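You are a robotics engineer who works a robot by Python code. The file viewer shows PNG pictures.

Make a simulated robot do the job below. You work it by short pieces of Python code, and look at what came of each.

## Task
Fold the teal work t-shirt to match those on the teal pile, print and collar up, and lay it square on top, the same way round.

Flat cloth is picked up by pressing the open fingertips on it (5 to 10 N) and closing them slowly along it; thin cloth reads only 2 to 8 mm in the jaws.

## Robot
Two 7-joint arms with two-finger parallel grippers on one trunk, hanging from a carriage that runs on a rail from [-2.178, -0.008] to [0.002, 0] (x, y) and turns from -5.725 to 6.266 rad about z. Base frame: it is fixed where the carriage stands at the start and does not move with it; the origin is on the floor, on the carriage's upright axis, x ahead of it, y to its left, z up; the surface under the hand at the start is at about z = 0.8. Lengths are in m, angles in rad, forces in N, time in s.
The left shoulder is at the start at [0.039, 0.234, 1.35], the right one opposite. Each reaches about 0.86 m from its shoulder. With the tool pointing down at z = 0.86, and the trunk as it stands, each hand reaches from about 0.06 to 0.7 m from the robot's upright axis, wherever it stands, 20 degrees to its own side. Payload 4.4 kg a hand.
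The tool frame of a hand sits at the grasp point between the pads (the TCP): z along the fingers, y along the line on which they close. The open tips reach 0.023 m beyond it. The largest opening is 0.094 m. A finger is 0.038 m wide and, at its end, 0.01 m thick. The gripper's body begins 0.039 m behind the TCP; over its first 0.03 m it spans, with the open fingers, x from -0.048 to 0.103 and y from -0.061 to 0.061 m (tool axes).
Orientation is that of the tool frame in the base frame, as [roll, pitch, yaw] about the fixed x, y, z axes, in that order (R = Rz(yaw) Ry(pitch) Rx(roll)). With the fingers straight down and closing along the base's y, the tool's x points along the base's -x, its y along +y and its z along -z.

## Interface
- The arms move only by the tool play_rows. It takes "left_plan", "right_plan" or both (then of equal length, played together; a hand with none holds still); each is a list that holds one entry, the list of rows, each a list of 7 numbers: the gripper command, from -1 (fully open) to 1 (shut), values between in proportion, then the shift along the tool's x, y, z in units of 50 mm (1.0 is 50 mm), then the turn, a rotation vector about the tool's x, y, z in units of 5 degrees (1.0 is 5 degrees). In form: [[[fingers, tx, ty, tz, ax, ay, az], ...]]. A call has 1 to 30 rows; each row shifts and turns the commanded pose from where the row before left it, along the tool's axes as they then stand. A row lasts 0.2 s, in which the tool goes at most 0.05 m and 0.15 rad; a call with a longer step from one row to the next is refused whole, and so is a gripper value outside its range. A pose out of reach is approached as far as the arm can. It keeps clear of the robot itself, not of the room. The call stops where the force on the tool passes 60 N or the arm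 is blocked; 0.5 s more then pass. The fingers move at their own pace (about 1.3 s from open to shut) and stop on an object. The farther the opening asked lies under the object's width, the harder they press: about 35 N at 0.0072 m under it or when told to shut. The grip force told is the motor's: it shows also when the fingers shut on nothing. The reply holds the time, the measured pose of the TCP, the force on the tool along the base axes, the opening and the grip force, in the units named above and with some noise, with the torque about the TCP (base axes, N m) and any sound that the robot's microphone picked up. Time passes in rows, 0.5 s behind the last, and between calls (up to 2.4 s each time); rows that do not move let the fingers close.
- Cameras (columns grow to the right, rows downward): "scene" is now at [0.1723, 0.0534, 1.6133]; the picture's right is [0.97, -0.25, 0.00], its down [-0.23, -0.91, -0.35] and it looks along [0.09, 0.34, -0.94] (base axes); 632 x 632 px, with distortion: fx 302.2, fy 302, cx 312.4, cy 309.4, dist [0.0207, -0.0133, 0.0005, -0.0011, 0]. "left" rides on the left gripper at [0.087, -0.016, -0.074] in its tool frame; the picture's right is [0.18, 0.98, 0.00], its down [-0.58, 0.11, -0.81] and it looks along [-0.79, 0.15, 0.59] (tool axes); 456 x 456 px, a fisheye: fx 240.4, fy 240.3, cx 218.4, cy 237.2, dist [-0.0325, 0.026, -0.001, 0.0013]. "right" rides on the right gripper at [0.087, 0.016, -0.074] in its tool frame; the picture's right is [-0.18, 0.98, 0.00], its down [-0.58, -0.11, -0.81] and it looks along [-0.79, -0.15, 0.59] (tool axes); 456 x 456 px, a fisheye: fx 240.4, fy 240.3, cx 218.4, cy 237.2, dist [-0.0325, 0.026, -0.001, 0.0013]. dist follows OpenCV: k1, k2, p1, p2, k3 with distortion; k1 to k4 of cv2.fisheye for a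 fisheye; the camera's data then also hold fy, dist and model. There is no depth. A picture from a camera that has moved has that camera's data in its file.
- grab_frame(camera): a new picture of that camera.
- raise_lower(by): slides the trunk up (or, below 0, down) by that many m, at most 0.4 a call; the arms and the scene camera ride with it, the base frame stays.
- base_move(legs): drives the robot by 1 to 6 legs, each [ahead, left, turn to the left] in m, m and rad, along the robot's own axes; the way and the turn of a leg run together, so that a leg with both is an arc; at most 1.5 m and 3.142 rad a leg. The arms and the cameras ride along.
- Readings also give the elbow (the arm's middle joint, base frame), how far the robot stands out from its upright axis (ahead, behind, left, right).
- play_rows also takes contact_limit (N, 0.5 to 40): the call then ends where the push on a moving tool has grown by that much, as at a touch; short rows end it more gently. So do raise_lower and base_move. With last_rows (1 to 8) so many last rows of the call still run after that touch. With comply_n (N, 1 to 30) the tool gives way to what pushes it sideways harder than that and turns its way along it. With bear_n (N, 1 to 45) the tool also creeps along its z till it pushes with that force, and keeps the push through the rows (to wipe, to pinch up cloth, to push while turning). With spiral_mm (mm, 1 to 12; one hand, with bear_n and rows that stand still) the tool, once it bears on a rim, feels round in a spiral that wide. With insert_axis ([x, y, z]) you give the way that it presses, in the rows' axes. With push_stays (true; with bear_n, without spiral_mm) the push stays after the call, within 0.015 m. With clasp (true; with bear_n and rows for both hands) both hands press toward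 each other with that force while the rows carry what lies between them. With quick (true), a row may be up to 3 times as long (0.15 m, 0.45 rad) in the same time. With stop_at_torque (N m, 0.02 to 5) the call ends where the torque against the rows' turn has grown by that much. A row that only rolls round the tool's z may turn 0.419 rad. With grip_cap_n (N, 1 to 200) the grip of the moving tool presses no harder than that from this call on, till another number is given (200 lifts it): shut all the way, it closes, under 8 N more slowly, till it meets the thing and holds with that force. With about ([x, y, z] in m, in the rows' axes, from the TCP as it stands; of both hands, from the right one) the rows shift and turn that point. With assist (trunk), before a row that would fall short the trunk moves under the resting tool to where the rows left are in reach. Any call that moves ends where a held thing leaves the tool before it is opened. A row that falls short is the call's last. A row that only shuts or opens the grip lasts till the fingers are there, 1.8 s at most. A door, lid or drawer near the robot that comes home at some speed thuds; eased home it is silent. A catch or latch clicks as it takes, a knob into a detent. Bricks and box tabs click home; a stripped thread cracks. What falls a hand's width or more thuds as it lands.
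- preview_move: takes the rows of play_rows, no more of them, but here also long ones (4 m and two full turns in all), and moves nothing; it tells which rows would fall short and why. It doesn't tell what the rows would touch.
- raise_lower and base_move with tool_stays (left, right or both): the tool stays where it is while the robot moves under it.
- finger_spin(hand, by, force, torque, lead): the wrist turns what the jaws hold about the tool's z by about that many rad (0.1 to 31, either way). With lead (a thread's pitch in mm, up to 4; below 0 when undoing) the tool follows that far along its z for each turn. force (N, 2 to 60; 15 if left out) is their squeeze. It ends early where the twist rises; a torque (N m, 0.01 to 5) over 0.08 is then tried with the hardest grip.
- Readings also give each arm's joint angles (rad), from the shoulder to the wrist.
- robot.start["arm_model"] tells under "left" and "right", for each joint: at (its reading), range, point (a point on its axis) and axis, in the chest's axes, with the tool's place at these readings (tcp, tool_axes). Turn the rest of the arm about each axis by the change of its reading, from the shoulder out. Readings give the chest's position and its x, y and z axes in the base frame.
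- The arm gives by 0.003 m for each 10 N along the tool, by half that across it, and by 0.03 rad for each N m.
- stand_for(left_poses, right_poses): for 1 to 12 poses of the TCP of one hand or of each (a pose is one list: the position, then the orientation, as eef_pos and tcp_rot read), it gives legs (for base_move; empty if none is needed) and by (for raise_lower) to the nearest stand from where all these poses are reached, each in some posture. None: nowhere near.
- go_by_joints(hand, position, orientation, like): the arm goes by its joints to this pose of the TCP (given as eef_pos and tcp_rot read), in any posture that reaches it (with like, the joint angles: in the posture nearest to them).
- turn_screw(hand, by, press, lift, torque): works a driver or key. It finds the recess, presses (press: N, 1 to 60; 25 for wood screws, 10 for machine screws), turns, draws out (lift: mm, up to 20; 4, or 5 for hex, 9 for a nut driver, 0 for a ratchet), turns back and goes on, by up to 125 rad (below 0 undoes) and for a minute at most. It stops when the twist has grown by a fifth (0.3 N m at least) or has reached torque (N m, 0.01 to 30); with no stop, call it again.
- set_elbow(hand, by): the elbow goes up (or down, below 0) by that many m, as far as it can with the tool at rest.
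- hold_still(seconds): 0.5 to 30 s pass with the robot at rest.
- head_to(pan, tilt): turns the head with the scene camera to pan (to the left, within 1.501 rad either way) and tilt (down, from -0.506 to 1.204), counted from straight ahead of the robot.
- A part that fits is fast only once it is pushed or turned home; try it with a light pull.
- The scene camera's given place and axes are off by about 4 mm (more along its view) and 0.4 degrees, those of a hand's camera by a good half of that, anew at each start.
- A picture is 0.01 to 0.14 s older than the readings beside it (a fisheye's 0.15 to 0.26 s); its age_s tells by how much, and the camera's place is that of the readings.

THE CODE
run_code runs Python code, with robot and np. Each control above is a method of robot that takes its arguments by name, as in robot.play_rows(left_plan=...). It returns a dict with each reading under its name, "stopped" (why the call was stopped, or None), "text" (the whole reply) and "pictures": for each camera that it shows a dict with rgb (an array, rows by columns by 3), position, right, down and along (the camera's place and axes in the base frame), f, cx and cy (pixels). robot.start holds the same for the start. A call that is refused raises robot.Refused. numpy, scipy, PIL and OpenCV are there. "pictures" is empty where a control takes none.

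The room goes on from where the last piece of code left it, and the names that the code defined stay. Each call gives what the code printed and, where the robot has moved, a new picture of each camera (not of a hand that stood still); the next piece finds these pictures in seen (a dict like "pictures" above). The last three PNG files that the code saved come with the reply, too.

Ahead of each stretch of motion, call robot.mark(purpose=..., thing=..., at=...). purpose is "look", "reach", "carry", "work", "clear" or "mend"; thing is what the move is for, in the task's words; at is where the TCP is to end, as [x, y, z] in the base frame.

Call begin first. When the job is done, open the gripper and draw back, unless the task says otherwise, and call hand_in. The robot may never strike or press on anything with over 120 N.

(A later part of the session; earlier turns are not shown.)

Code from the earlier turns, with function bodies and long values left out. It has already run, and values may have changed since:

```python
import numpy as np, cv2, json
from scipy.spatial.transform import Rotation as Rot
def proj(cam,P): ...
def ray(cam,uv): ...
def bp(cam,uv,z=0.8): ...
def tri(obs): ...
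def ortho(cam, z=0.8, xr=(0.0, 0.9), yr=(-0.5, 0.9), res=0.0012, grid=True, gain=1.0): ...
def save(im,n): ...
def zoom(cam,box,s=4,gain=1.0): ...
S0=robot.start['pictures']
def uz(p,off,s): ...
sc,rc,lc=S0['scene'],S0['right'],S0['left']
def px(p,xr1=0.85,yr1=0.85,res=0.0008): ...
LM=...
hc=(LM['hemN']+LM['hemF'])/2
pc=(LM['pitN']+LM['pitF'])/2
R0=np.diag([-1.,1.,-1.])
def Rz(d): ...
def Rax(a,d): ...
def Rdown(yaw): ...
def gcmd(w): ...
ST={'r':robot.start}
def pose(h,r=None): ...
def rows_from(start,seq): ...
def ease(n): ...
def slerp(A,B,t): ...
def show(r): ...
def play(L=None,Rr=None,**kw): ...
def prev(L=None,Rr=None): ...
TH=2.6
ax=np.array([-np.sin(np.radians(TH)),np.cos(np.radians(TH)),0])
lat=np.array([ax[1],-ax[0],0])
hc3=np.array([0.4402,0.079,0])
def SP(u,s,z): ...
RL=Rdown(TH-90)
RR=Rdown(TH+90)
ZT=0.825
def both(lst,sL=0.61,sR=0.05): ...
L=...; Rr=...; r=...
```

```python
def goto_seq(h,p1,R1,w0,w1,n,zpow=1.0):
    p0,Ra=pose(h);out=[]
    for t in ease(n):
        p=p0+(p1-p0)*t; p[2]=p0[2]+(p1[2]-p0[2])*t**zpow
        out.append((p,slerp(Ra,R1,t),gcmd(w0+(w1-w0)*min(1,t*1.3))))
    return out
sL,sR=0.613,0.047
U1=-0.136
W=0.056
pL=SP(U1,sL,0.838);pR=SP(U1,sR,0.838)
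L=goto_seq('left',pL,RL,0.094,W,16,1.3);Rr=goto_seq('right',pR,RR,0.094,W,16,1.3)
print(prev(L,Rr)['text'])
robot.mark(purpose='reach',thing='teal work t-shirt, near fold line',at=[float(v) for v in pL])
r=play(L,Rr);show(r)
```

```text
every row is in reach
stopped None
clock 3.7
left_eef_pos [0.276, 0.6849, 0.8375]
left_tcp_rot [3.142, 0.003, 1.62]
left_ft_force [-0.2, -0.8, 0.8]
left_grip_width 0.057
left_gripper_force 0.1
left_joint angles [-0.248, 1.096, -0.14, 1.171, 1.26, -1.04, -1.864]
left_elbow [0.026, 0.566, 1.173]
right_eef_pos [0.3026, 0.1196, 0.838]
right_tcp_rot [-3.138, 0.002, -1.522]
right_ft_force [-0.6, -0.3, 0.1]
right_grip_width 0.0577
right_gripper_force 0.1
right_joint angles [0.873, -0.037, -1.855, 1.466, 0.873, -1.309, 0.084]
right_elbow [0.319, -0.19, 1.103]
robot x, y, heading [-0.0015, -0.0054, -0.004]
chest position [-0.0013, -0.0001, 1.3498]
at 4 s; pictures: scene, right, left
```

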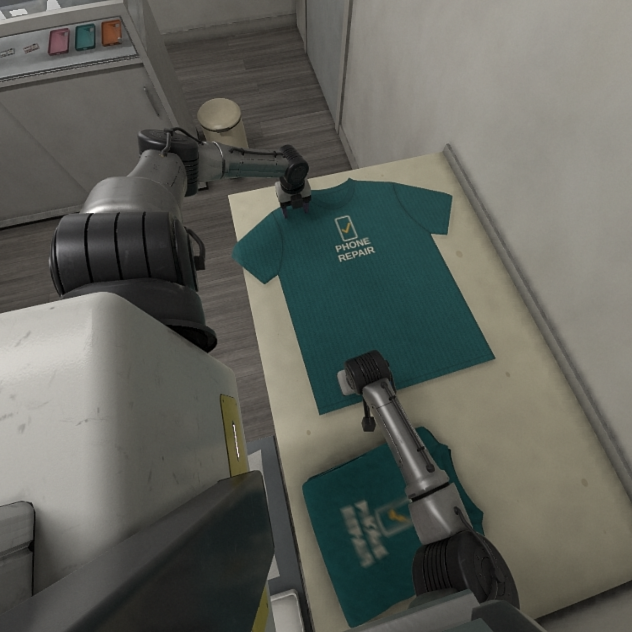

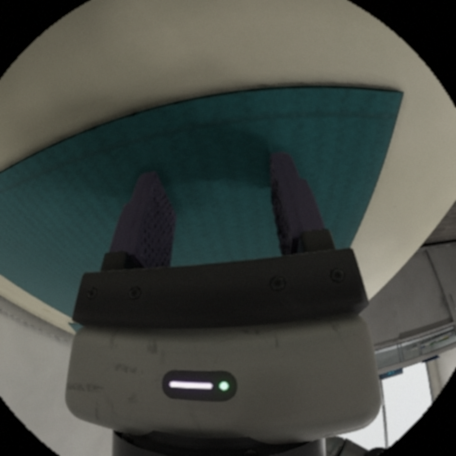

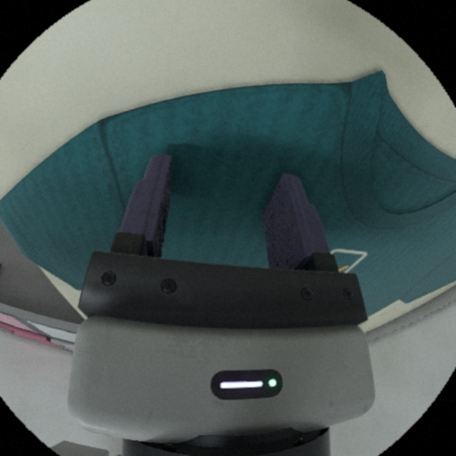

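```python
S1=dict(seen)
print(tri([(S1['right'],(403,92)),(S0['scene'],(319.5,414.5))]))
print(tri([(S1['left'],(383,70)),(S0['left'],(402.5,166))]))
save(ortho(S1['right'],0.802,(0.15,0.5),(0.0,0.35),0.0005,gain=1.7),'o1.png')
save(ortho(S1['left'],0.802,(0.1,0.45),(0.5,0.85),0.0005,gain=1.5),'o2.png')
save(ortho(S1['scene'],0.802,(0.0,0.85),(0.0,0.85),0.0008,gain=1.5),'o3.png')
```

```text
(array([0.1944, 0.0662, 0.8002]), [array([ 1.1, -2. ]), array([ 0. , -0.5])])
(array([0.3349, 0.777 , 0.7992]), [array([-4.6, -1.7]), array([-0.1,  1.1])])
at 4 s; pictures: o1.png, o2.png, o3.png
```

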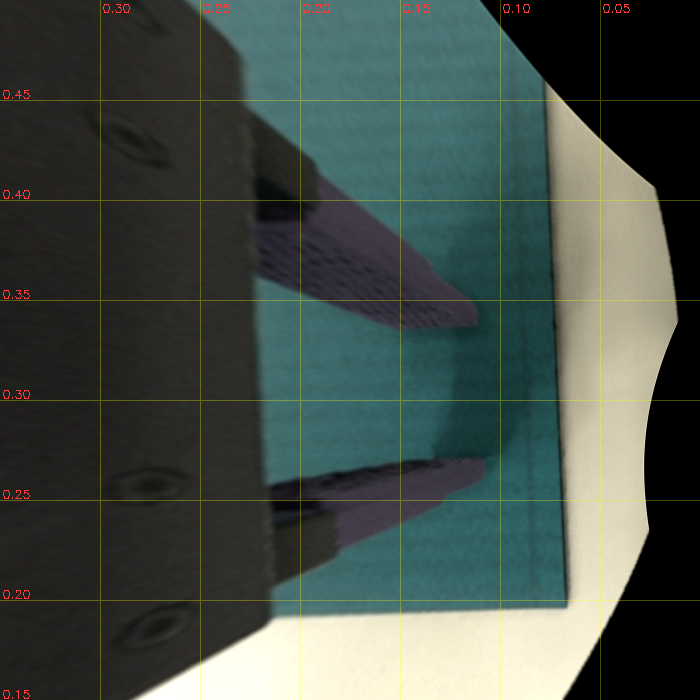

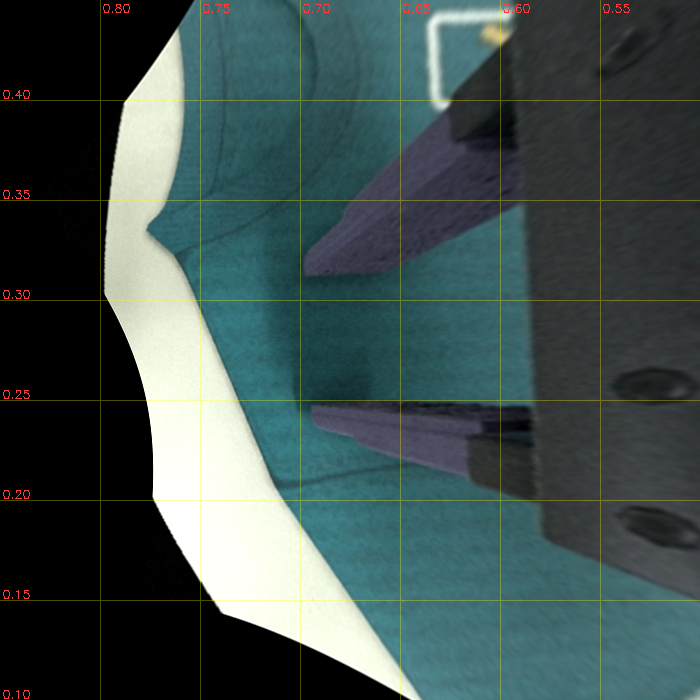

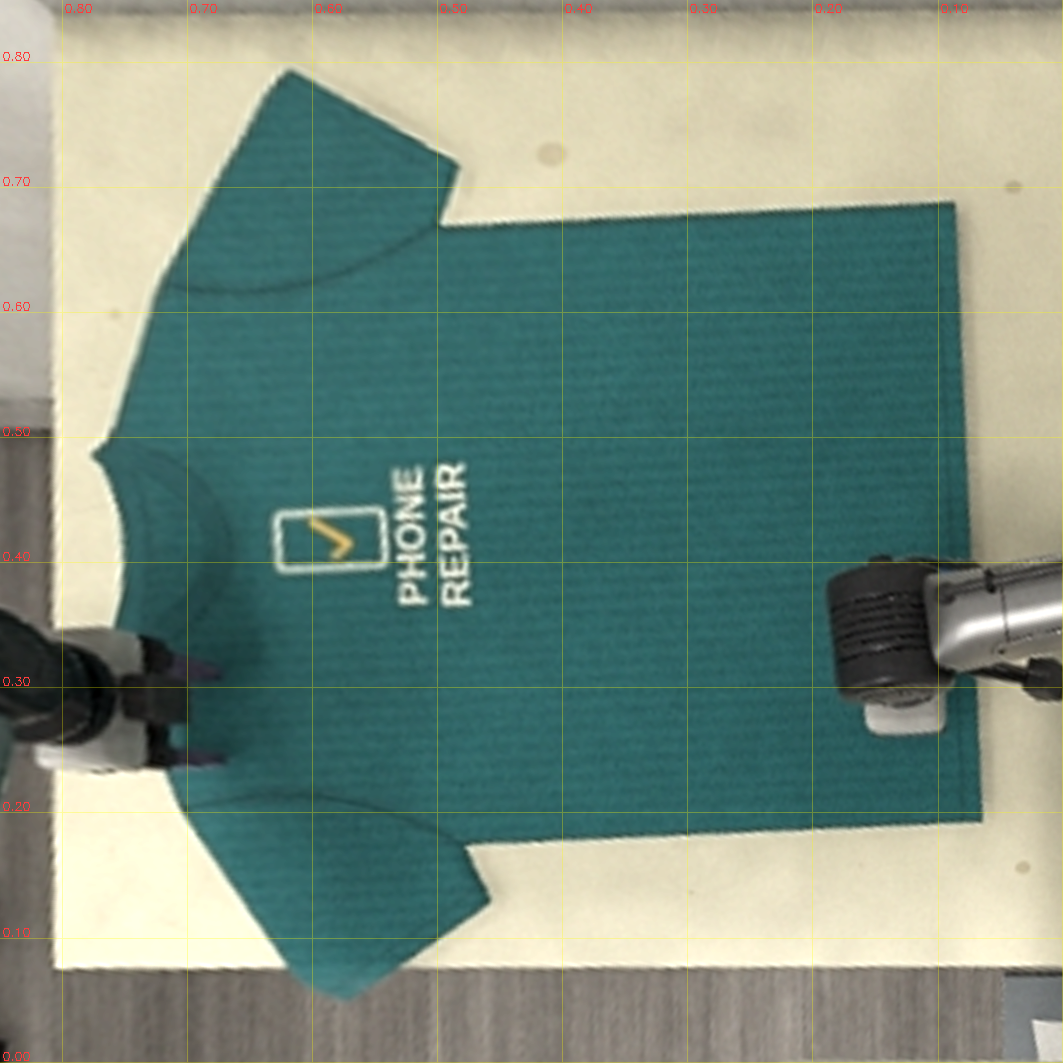

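```python
g=gcmd(W)
robot.mark(purpose='reach',thing='teal work t-shirt, near fold line',at=[float(pL[0]),float(pL[1]),0.824])
rows=[[g,0,0,0.1,0,0,0]]+[[g,0,0,0,0,0,0]]*7
r=robot.play_rows(left_plan=[rows],right_plan=[rows],bear_n=7);ST['r']=r;print(r['text'])
```

```text
clock: 6.0
left_eef_pos: [0.2778, 0.6859, 0.8258]
left_tcp_rot: [3.138, 0.002, 1.618]
left_ft_force: [-0.8, -2.2, 6.6]
left_mean force: [-0.47, -1.68, 5.21]
left_wrist_torque: [0.16, -0.01, 0.03]
left_grip_width: 0.057
left_gripper_force: 0.1
left_joint angles: [-0.208, 1.068, -0.161, 1.126, 1.243, -1.033, -1.89]
left_elbow: [0.031, 0.56, 1.162]
right_eef_pos: [0.3033, 0.1207, 0.8255]
right_tcp_rot: [-3.14, 0.002, -1.524]
right_ft_force: [-0.4, -0.3, 6.3]
right_mean force: [-0.46, -0.53, 5.07]
right_wrist_torque: [-0.22, 0.07, 0.02]
right_grip_width: 0.0549
right_gripper_force: 0.6
right_joint angles: [0.853, -0.045, -1.861, 1.426, 0.864, -1.285, 0.066]
right_elbow: [0.314, -0.188, 1.098]
left joints allow a turn about the tool's z of: [1.047, -6.283]
right joints allow a turn about the tool's z of: [3.491, -3.316]
trunk travel left (down, up): [-0.487, 0.283]
robot x, y, heading: [-0.0015, -0.0054, -0.004]
stands out: [0.39, 0.09, 0.8, 0.29]
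chest position: [-0.0012, 0.0003, 1.3498]
chest axes: [[1.0, 0.0, 0.0003], [0.0, 1.0, 0.0003], [-0.0003, -0.0003, 1.0]]
head pan, tilt: [1.319, 1.216]
at 6 s; pictures: scene, right, left
```

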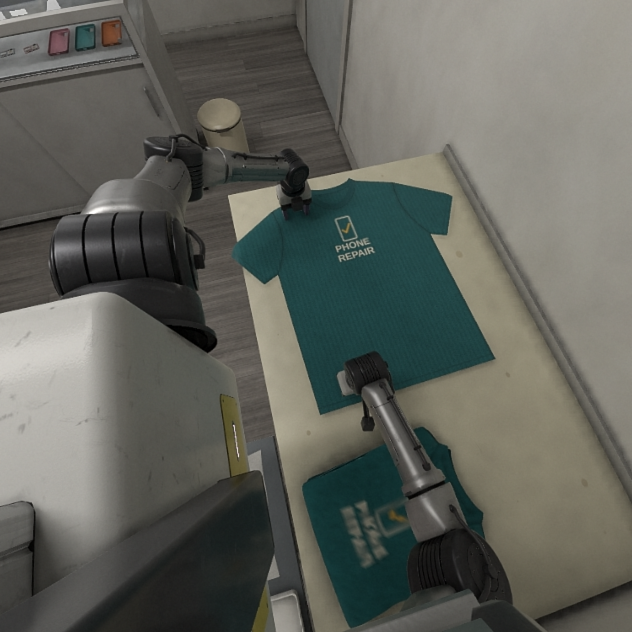

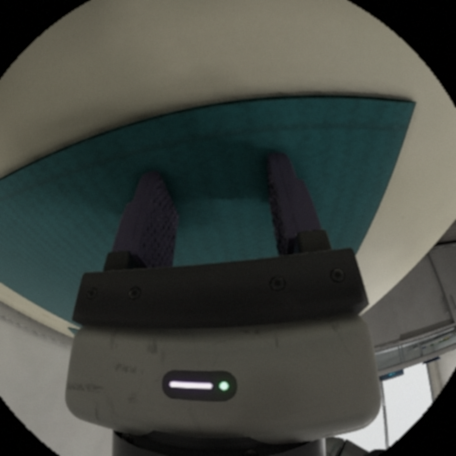

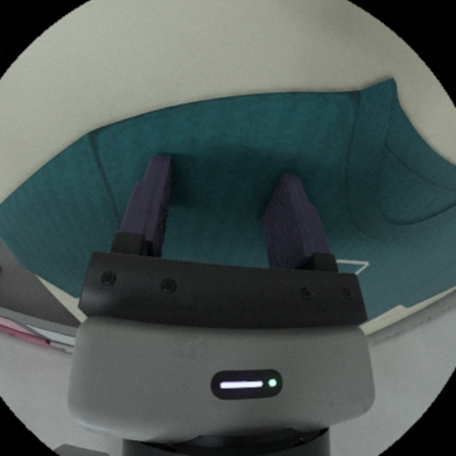

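```python
robot.mark(purpose='work',thing='teal work t-shirt, pinch near fold line',at=[float(pL[0]),float(pL[1]),0.826])
rows=[[g,0,0,0,0,0,0]]*2+[[gcmd(w),0,0,0,0,0,0] for w in (0.049,0.042,0.035,0.028,0.021,0.014)]+[[1,0,0,0,0,0,0]]*2
r=robot.play_rows(left_plan=[rows],right_plan=[rows],bear_n=7);ST['r']=r;show(r)
```

```text
stopped None
clock 14.4
left_eef_pos [0.2782, 0.686, 0.826]
left_tcp_rot [3.136, -0.002, 1.62]
left_ft_force [0.3, -2.9, 7.1]
left_grip_width 0.0063
left_gripper_force 9.7
left_joint angles [-0.209, 1.068, -0.161, 1.129, 1.239, -1.03, -1.885]
left_elbow [0.03, 0.56, 1.163]
right_eef_pos [0.3035, 0.1219, 0.8256]
right_tcp_rot [-3.138, 0.002, -1.529]
right_ft_force [-0.2, 0.3, 7.3]
right_grip_width 0.0063
right_gripper_force 10.9
right_joint angles [0.852, -0.047, -1.859, 1.422, 0.86, -1.286, 0.072]
right_elbow [0.313, -0.187, 1.098]
robot x, y, heading [-0.0015, -0.0054, -0.004]
chest position [-0.0009, 0.0006, 1.3498]
at 15 s; pictures: scene, right, left
```

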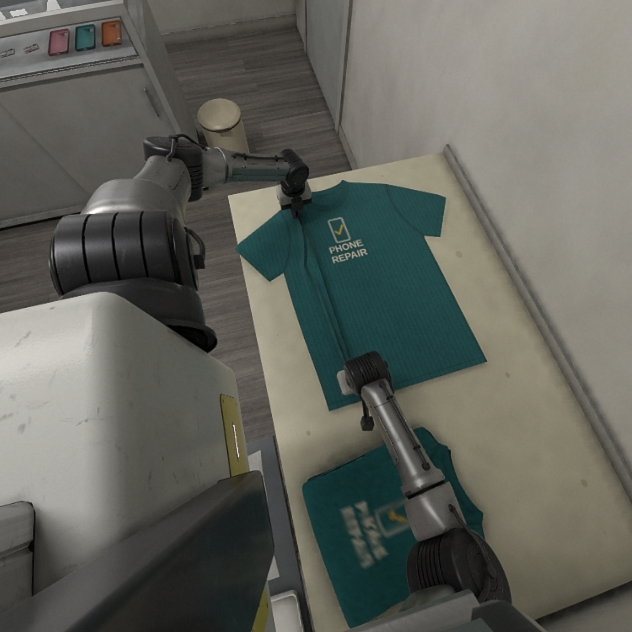

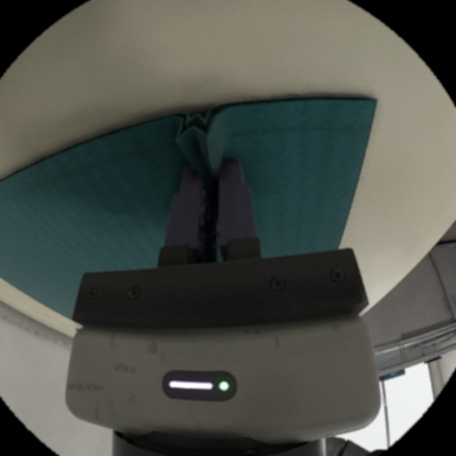

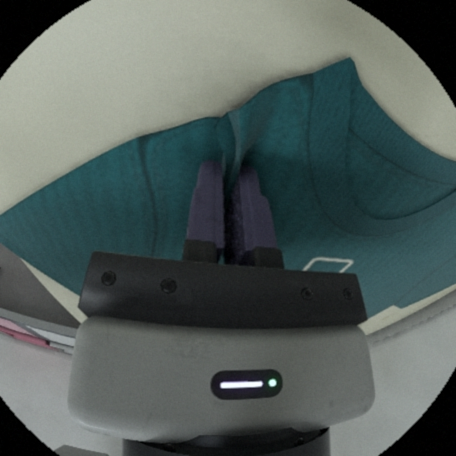

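```python
S2=dict(seen)
save(zoom(S2['right'],(130,80,290,270),5,2.5),'z1.png')
save(zoom(S2['left'],(150,80,310,270),5,2.2),'z2.png')
save(ortho(S2['scene'],0.803,(0.0,0.85),(0.0,0.85),0.0008,gain=1.7),'o3.png')
```

```text
at 15 s; pictures: z1.png, z2.png, o3.png
```

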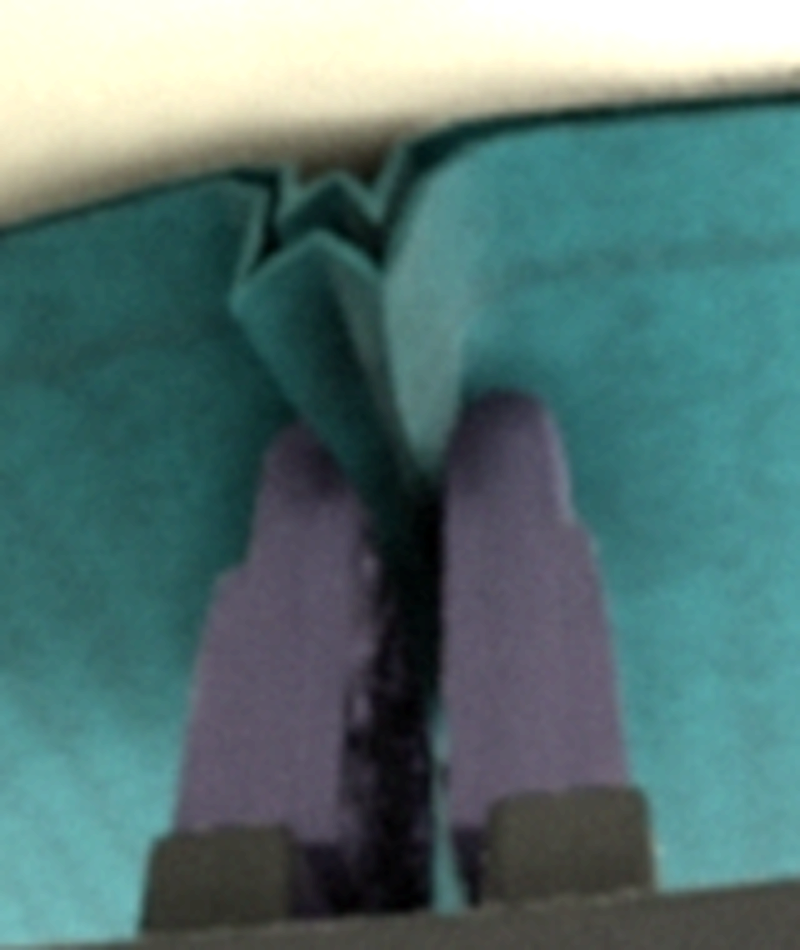

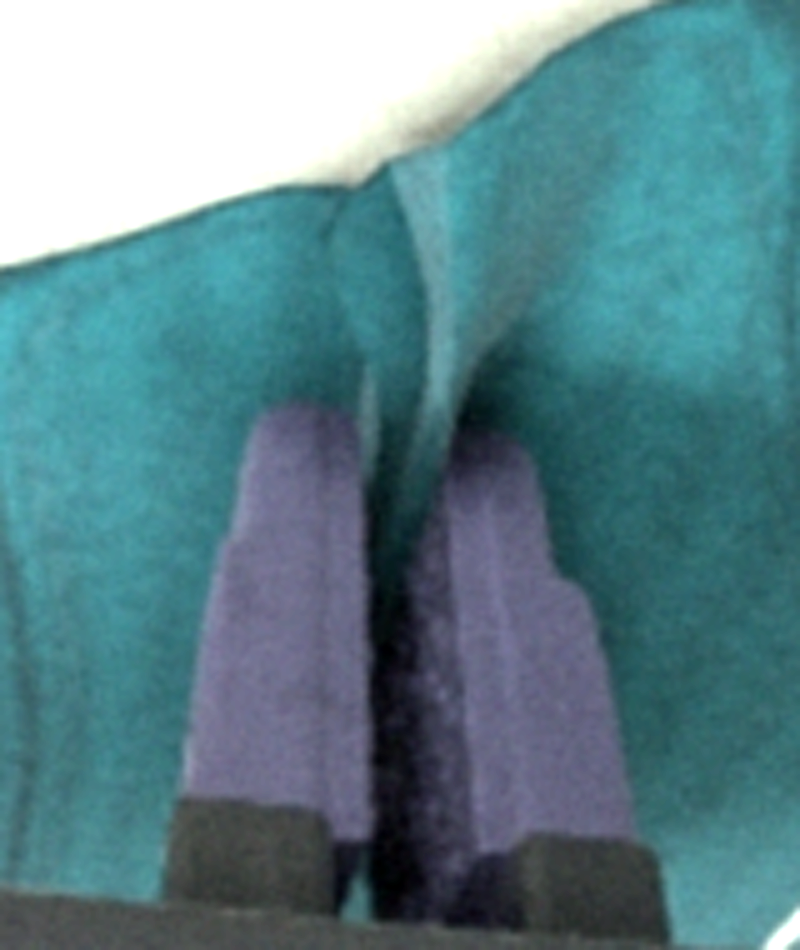

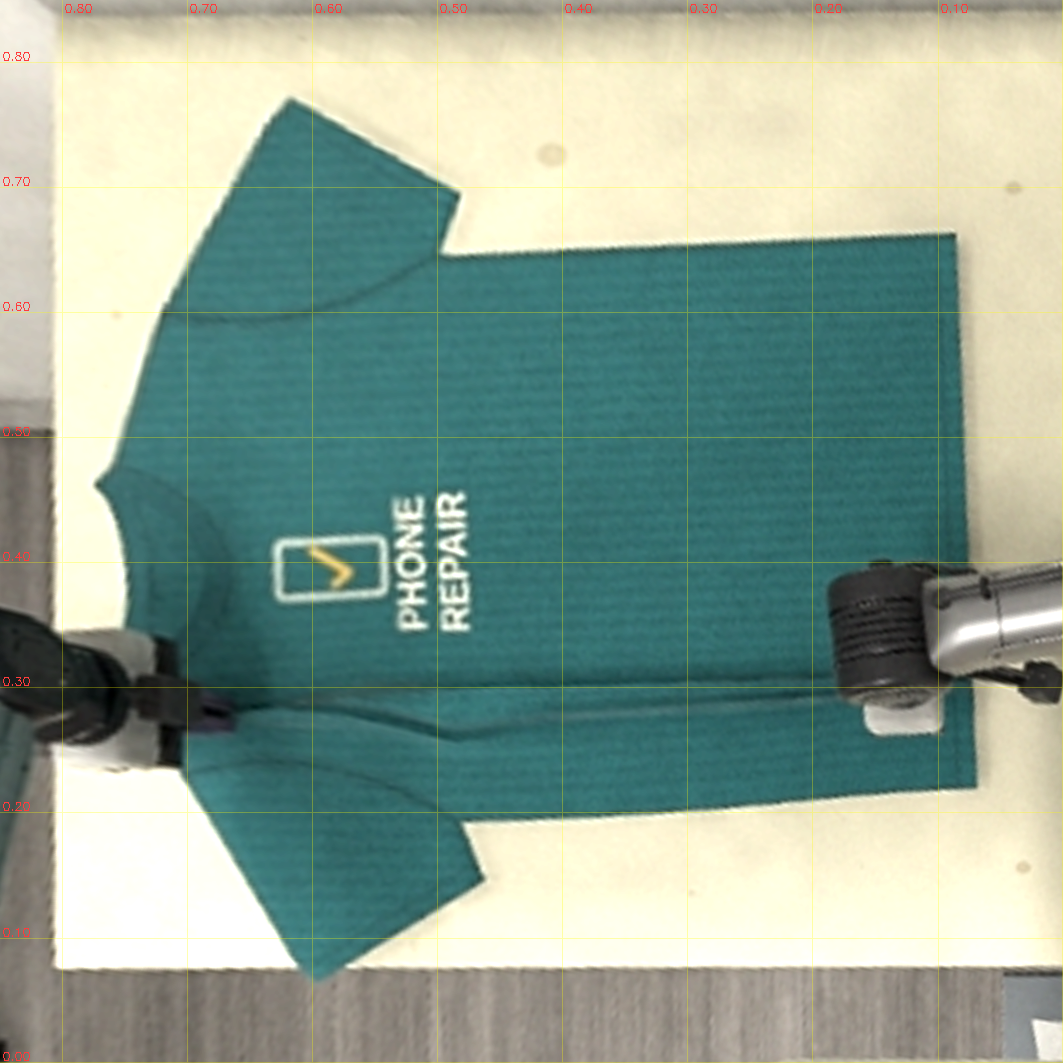

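```python
pL0,_=pose('left');pR0,_=pose('right')
Z=np.array([0,0,1.])
def lift_seq(p0,R,du,dz,ds,n):
    out=[]
    for t in ease(n):
        out.append((p0+lat*du*t**1.3+Z*dz*t+ax*ds*min(1,3*t),R,1))
    return out
L=lift_seq(pL0,RL,0.15,0.26,0.002,14);Rr=lift_seq(pR0,RR,0.15,0.26,-0.002,14)
print(prev(L,Rr)['text'])
robot.mark(purpose='work',thing='teal work t-shirt, lift near fold line',at=[float(v) for v in L[-1][0]])
r=play(L,Rr);show(r)
```

```text
every row is in reach
stopped None
clock 17.8
left_eef_pos [0.4272, 0.694, 1.0818]
left_tcp_rot [-3.135, 0.005, 1.611]
left_ft_force [-1.3, -1.2, -1.5]
left_grip_width 0.0063
left_gripper_force 9.2
left_joint angles [0.415, 1.222, -0.255, 1.206, 1.211, -1.628, -1.789]
left_elbow [0.121, 0.584, 1.239]
right_eef_pos [0.4534, 0.1257, 1.0817]
right_tcp_rot [-3.142, -0.005, -1.52]
right_ft_force [-0.6, 1.3, -0.2]
right_grip_width 0.0063
right_gripper_force 10.8
right_joint angles [1.264, -0.021, -1.503, 1.48, 1.257, -1.62, -0.138]
right_elbow [0.395, -0.195, 1.239]
robot x, y, heading [-0.0015, -0.0054, -0.004]
chest position [-0.0015, -0.0, 1.3505]
at 18 s; pictures: scene, right, left
```

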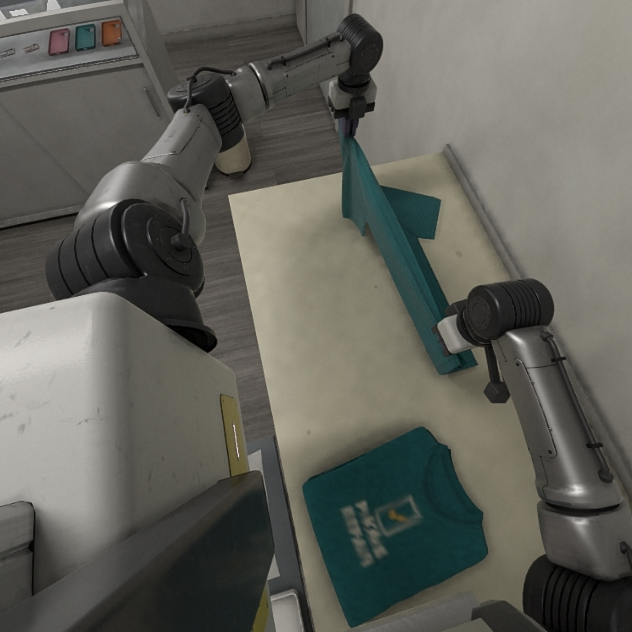

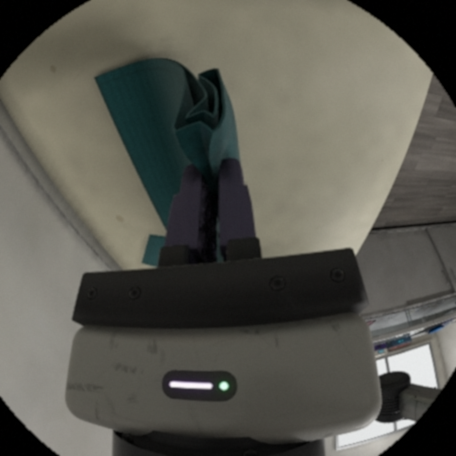

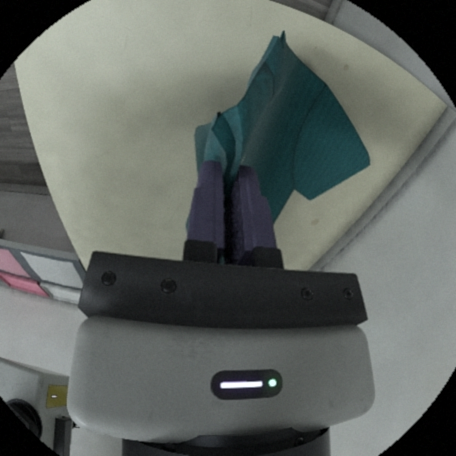

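```python
S3=dict(seen)
save(zoom(S3['scene'],(300,90,520,400),4,1.7),'z1.png')
save(zoom(S3['right'],(80,40,280,280),4,2.2),'z2.png')
save(zoom(S3['left'],(170,20,390,260),4,1.8),'z3.png')
```

```text
at 18 s; pictures: z1.png, z2.png, z3.png
```

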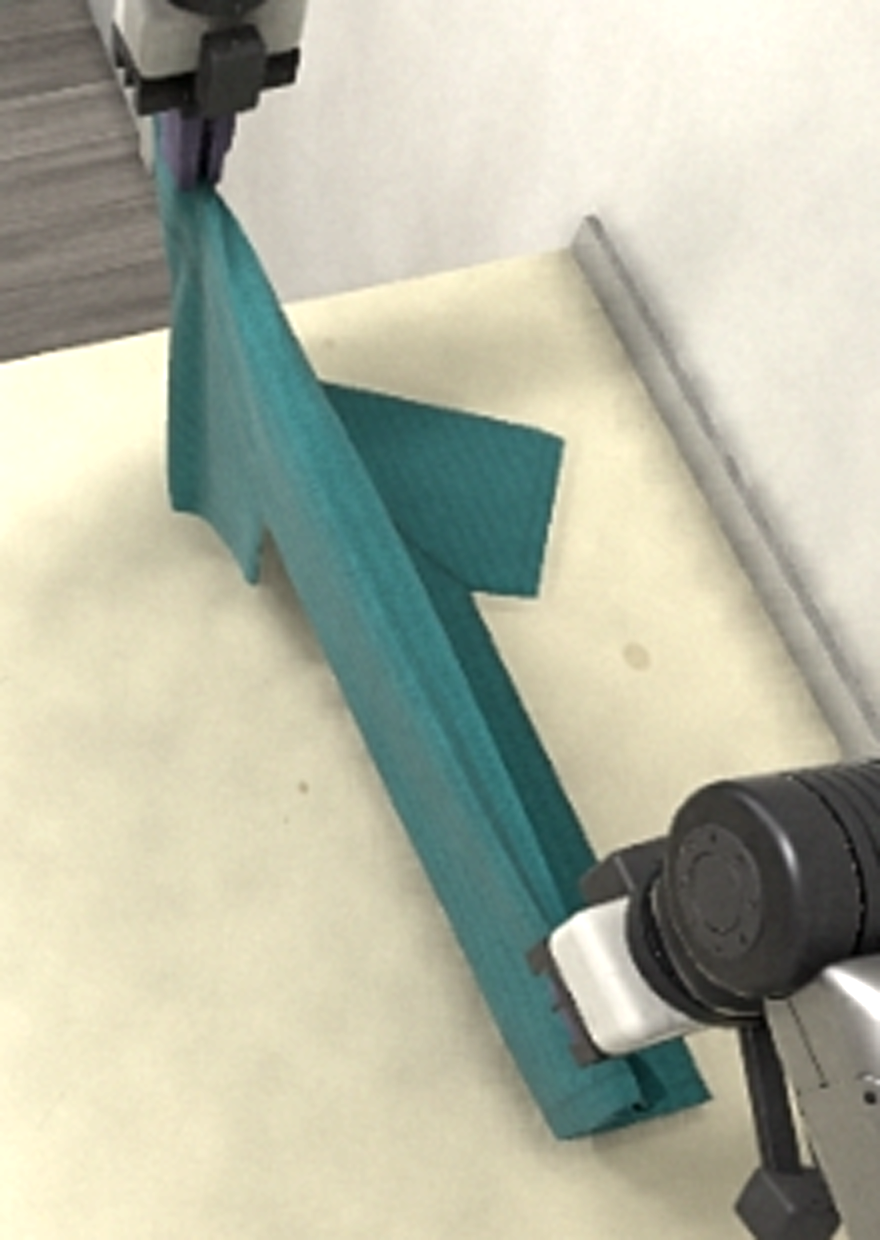

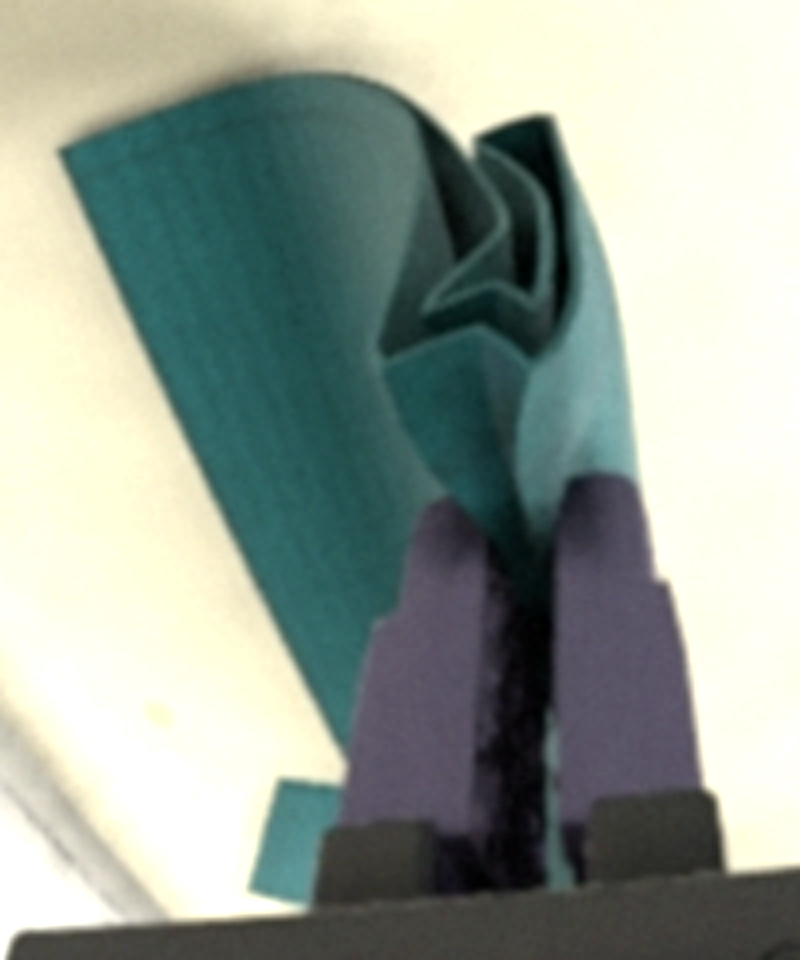

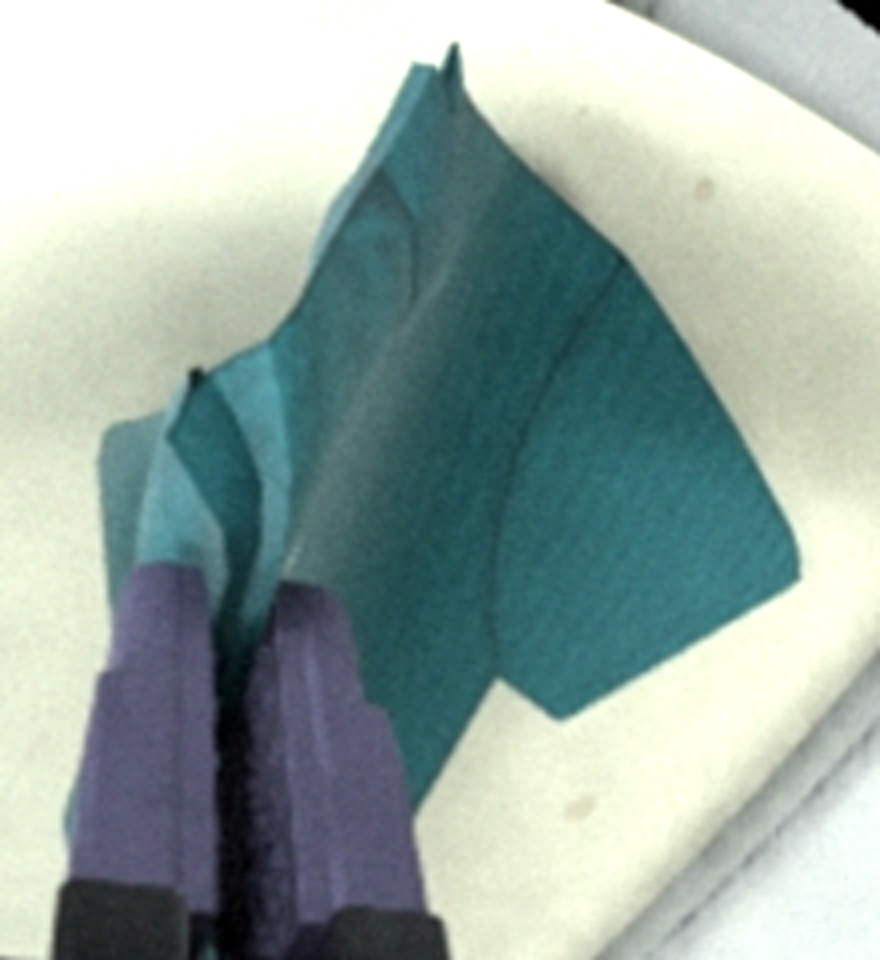

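```python
s,l,rr=S3['scene'],S3['left'],S3['right']
print('tip',tri([(s,uz((174,510),(300,90),4)),(l,uz((103,428),(170,20),4))]))
print('low',tri([(s,uz((254,583),(300,90),4)),(l,uz((66,830),(170,20),4))]))
print('hemN',tri([(s,uz((560,1138),(300,90),4)),(rr,uz((552,116),(80,40),4))]))
print('hemF',tri([(s,uz((712,1099),(300,90),4)),(rr,uz((62,151),(80,40),4))]))
print('pitF',bp(s,uz((472,592),(300,90),4),0.803), bp(s,uz((564,440),(300,90),4),0.803))
```

```text
tip (array([0.4117, 0.6082, 0.8289]), [array([-0.6,  0.1]), array([1. , 0.5])])
low (array([0.4225, 0.4759, 0.9163]), [array([ 0.1, -0. ]), array([-0.2, -0.1])])
hemN (array([0.4454, 0.0767, 0.9893]), [array([-0., -0.]), array([ 0. , -0.1])])
hemF (array([0.6174, 0.0814, 0.8332]), [array([-0.1,  0.1]), array([-0.1,  0.1])])
pitF [[0.6252 0.4939 0.803 ]] [[0.7514 0.612  0.803 ]]
at 18 s; pictures: none, as the robot has not moved
```

```python
from scipy.interpolate import PchipInterpolator as PI
def tip_of(h):
    p,R=pose(h);return p+0.023*R[:,2]
def lay_seq(h,Rb,knots,n,tilt,dirv=None,axis=None,g=1):
    # knots: (horizontal travel, tip height) ; tilt reached progressively
    dirv=lat if dirv is None else dirv; axis=ax if axis is None else axis
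    t0=tip_of(h);k=np.array([(0,t0[2])]+list(knots))
    d=np.r_[0,np.cumsum(np.linalg.norm(np.diff(k,axis=0),axis=1))];d/=d[-1]
    f=PI(d,k);out=[]
    for t in ease(n):
        a,z=f(t);tp=t0+dirv*a;tp[2]=z
        R=Rax(axis,tilt*min(1,t*1.15))@Rb
        out.append((tp-0.023*R[:,2],R,g))
    return out
kn=[(-0.012,1.035),(-0.075,0.99),(-0.19,0.882),(-0.25,0.84),(-0.292,0.816)]
L=lay_seq('left',RL,kn,24,-30);Rr=lay_seq('right',RR,kn,24,-30)
print(L[-1][0],Rr[-1][0],prev(L,Rr)['text'])
robot.mark(purpose='work',thing='teal work t-shirt, fold near side under',at=[float(v) for v in L[-1][0]])
r=play(L,Rr);show(r)
```

```text
[0.1239 0.6801 0.8359] [0.1502 0.1118 0.8359] every row is in reach
stopped None
clock 24.3
left_eef_pos [0.1245, 0.68, 0.8349]
left_tcp_rot [2.62, -0.002, 1.618]
left_ft_force [-0.7, -1.3, 1.3]
left_grip_width 0.0049
left_gripper_force 34.9
left_joint angles [-0.836, 0.653, 0.621, 1.388, 1.499, -0.719, -2.51]
left_elbow [-0.157, 0.476, 1.139]
right_eef_pos [0.149, 0.1134, 0.8366]
right_tcp_rot [-2.622, 0.004, -1.527]
right_ft_force [-1.2, 0.8, 0.3]
right_grip_width 0.0063
right_gripper_force 10.4
right_joint angles [0.684, -0.166, -2.206, 1.71, 0.22, -1.721, 0.648]
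right_elbow [0.255, -0.147, 1.055]
robot x, y, heading [-0.0015, -0.0054, -0.004]
chest position [-0.0014, 0.0, 1.3496]
at 24 s; pictures: scene, right, left
```

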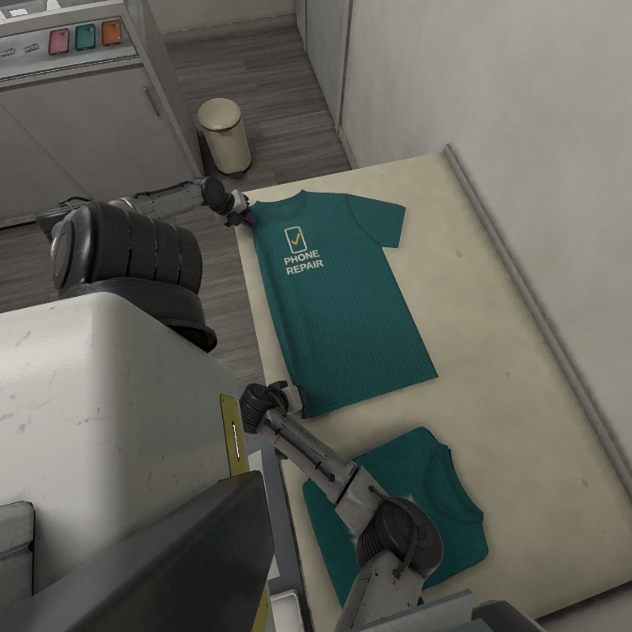

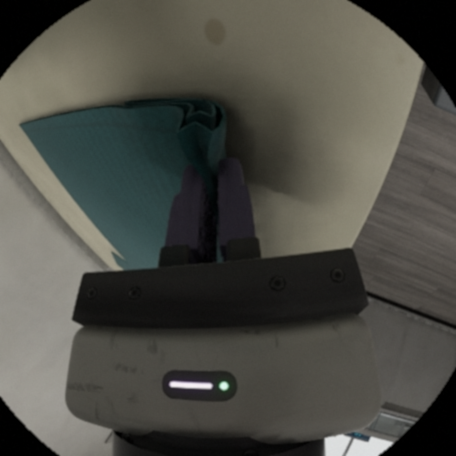

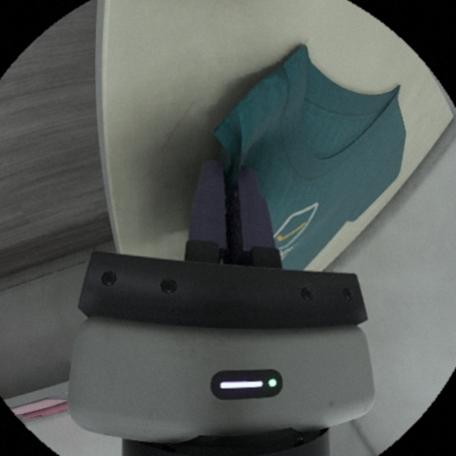

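```python
S4=dict(seen)
save(ortho(S4['scene'],0.805,(0.0,0.7),(0.0,0.85),0.0008,gain=1.7),'o3.png')
save(zoom(S4['right'],(10,70,270,280),4,2.2),'z2.png')
save(zoom(S4['left'],(180,30,420,280),4,1.8),'z3.png')
```

```text
at 24 s; pictures: o3.png, z2.png, z3.png
```

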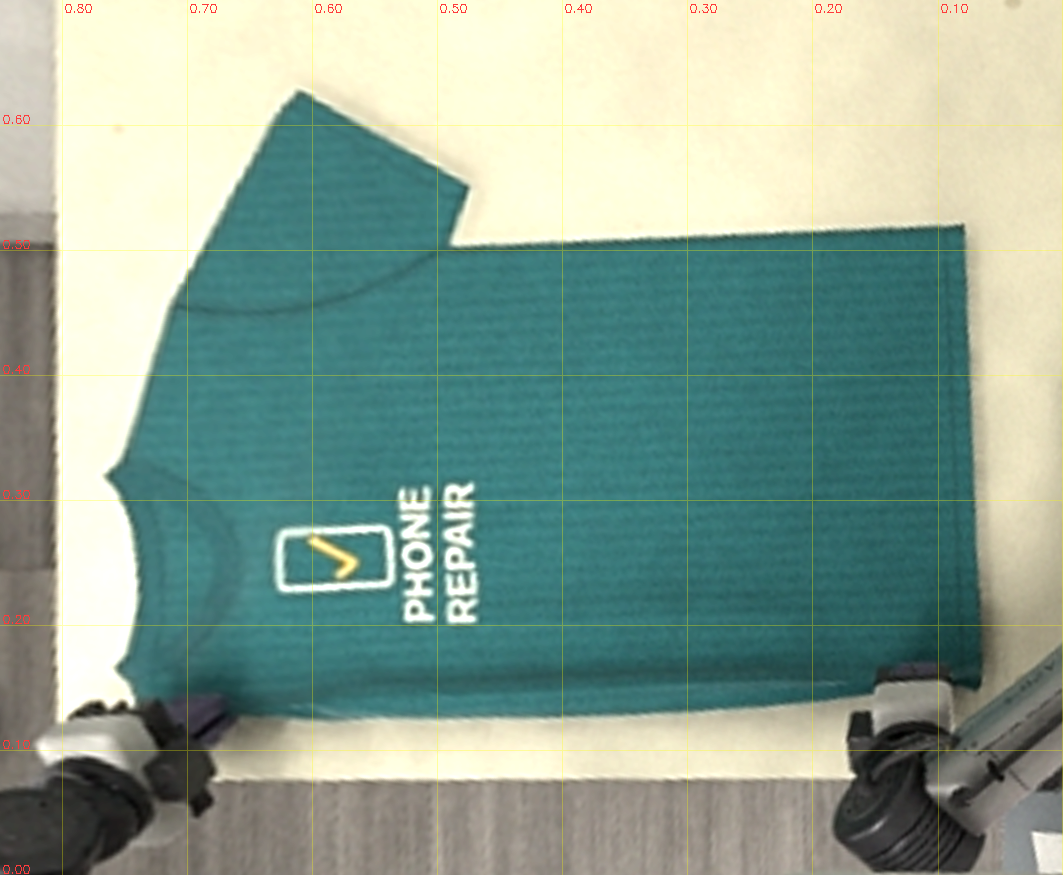

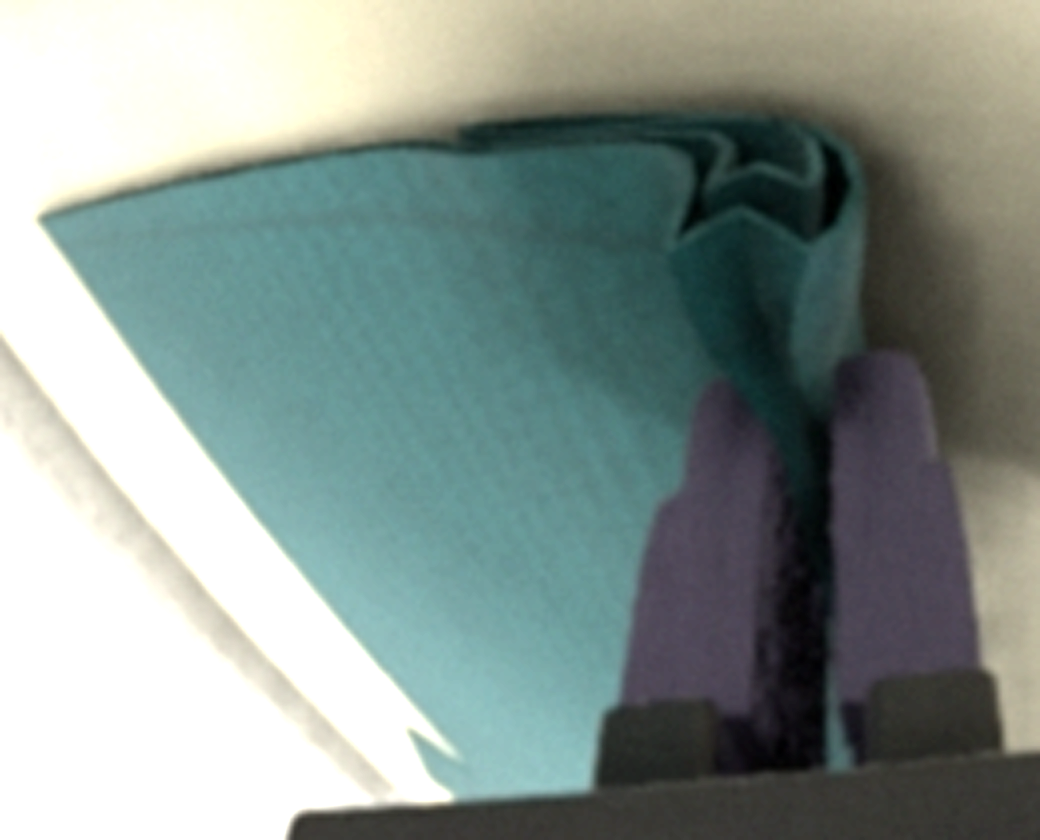

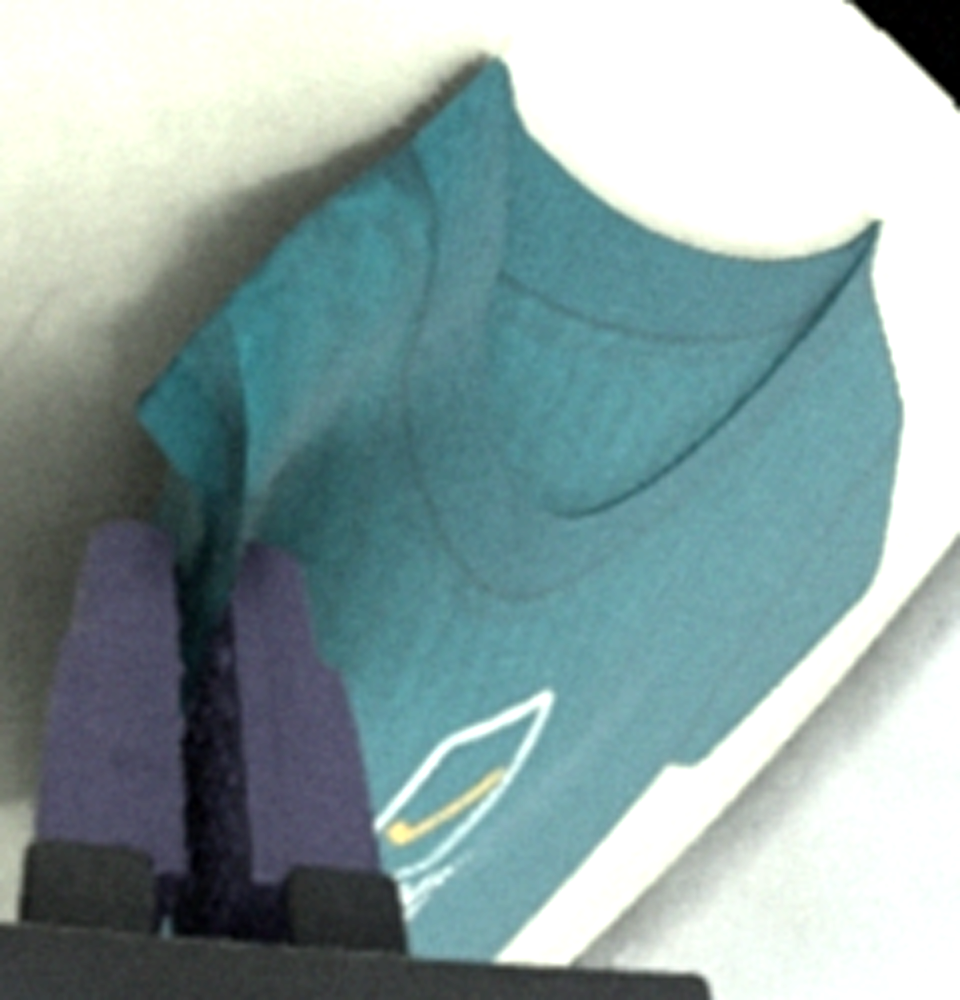

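```python
TH=2.4
ax=np.array([-np.sin(np.radians(TH)),np.cos(np.radians(TH)),0]);lat=np.array([ax[1],-ax[0],0])
hc3=np.array([0.2725,0.068,0])
RL=Rdown(TH-90);RR=Rdown(TH+90)
u2=0.138
for dz in (0.0,0.06,0.09):
    L,Rr=both([(-0.13,ZT+0.05,-20),(u2,ZT+0.05+dz,0),(u2,ZT+dz,0),(u2-0.11,ZT+0.13+dz,0),(u2-0.23,ZT+0.245+dz,0),(u2-0.12,ZT+0.13+dz,15),(u2+0.003,ZT+0.011+dz,30),(u2+0.03,ZT+0.05+dz,25)],sL=0.613,sR=0.047)
    print(dz,prev(L,Rr)['text'])
```

```text
0.0 left hand would fall short: row 7, 8 (row 7: the arm is stretched; short by 0.026 m and 0.035 rad; the last pose is in reach with the trunk moved by -0.05 m; with assist the robot looks for a place from which the rows are in reach)
0.06 every row is in reach
0.09 every row is in reach
at 24 s; pictures: scene
```

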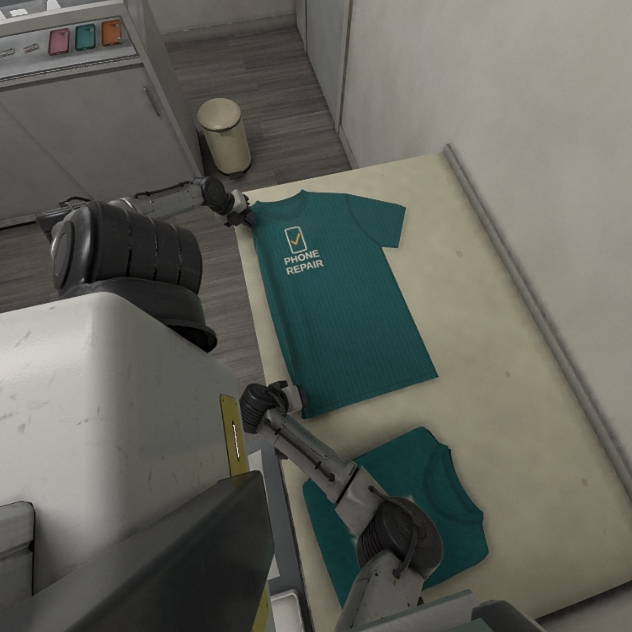

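```python
def release_seq(h,out_dir,wopen=0.034):
    p,R=pose(h);zt=R[:,2];seq=[]
    for a,b,c,w in [(0.000,0.000,0.000,0.020),(0.003,0.002,0.0,0.028),(0.007,0.004,0.001,wopen),(0.010,0.005,0.006,wopen),(0.011,0.005,0.018,wopen),(0.011,0.007,0.034,wopen+0.006),(0.009,0.013,0.046,wopen+0.012)]:
        seq.append((p+out_dir*a+Z*b-zt*c,R,gcmd(w)))
    return seq
L=release_seq('left',-lat);Rr=release_seq('right',-lat)
print(prev(L,Rr)['text'])
robot.mark(purpose='clear',thing='teal work t-shirt, near fold',at=[float(v) for v in L[-1][0]])
r=play(L,Rr);show(r)
```

```text
every row is in reach
stopped None
clock 31.1
left_eef_pos [0.0921, 0.6777, 0.8872]
left_tcp_rot [2.62, -0.004, 1.616]
left_ft_force [-1.8, -1.0, -2.5]
left_grip_width 0.0458
left_gripper_force 0.0
left_joint angles [-0.948, 0.569, 0.806, 1.546, 1.459, -0.84, -2.477]
left_elbow [-0.195, 0.455, 1.156]
right_eef_pos [0.1173, 0.1113, 0.8894]
right_tcp_rot [-2.623, 0.004, -1.527]
right_ft_force [-0.2, 0.5, -1.4]
right_grip_width 0.0462
right_gripper_force 0.0
right_joint angles [0.675, -0.19, -2.18, 1.868, 0.236, -1.904, 0.665]
right_elbow [0.251, -0.138, 1.056]
robot x, y, heading [-0.0015, -0.0054, -0.004]
chest position [-0.0014, -0.0001, 1.3505]
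at 31 s; pictures: scene, right, left
```

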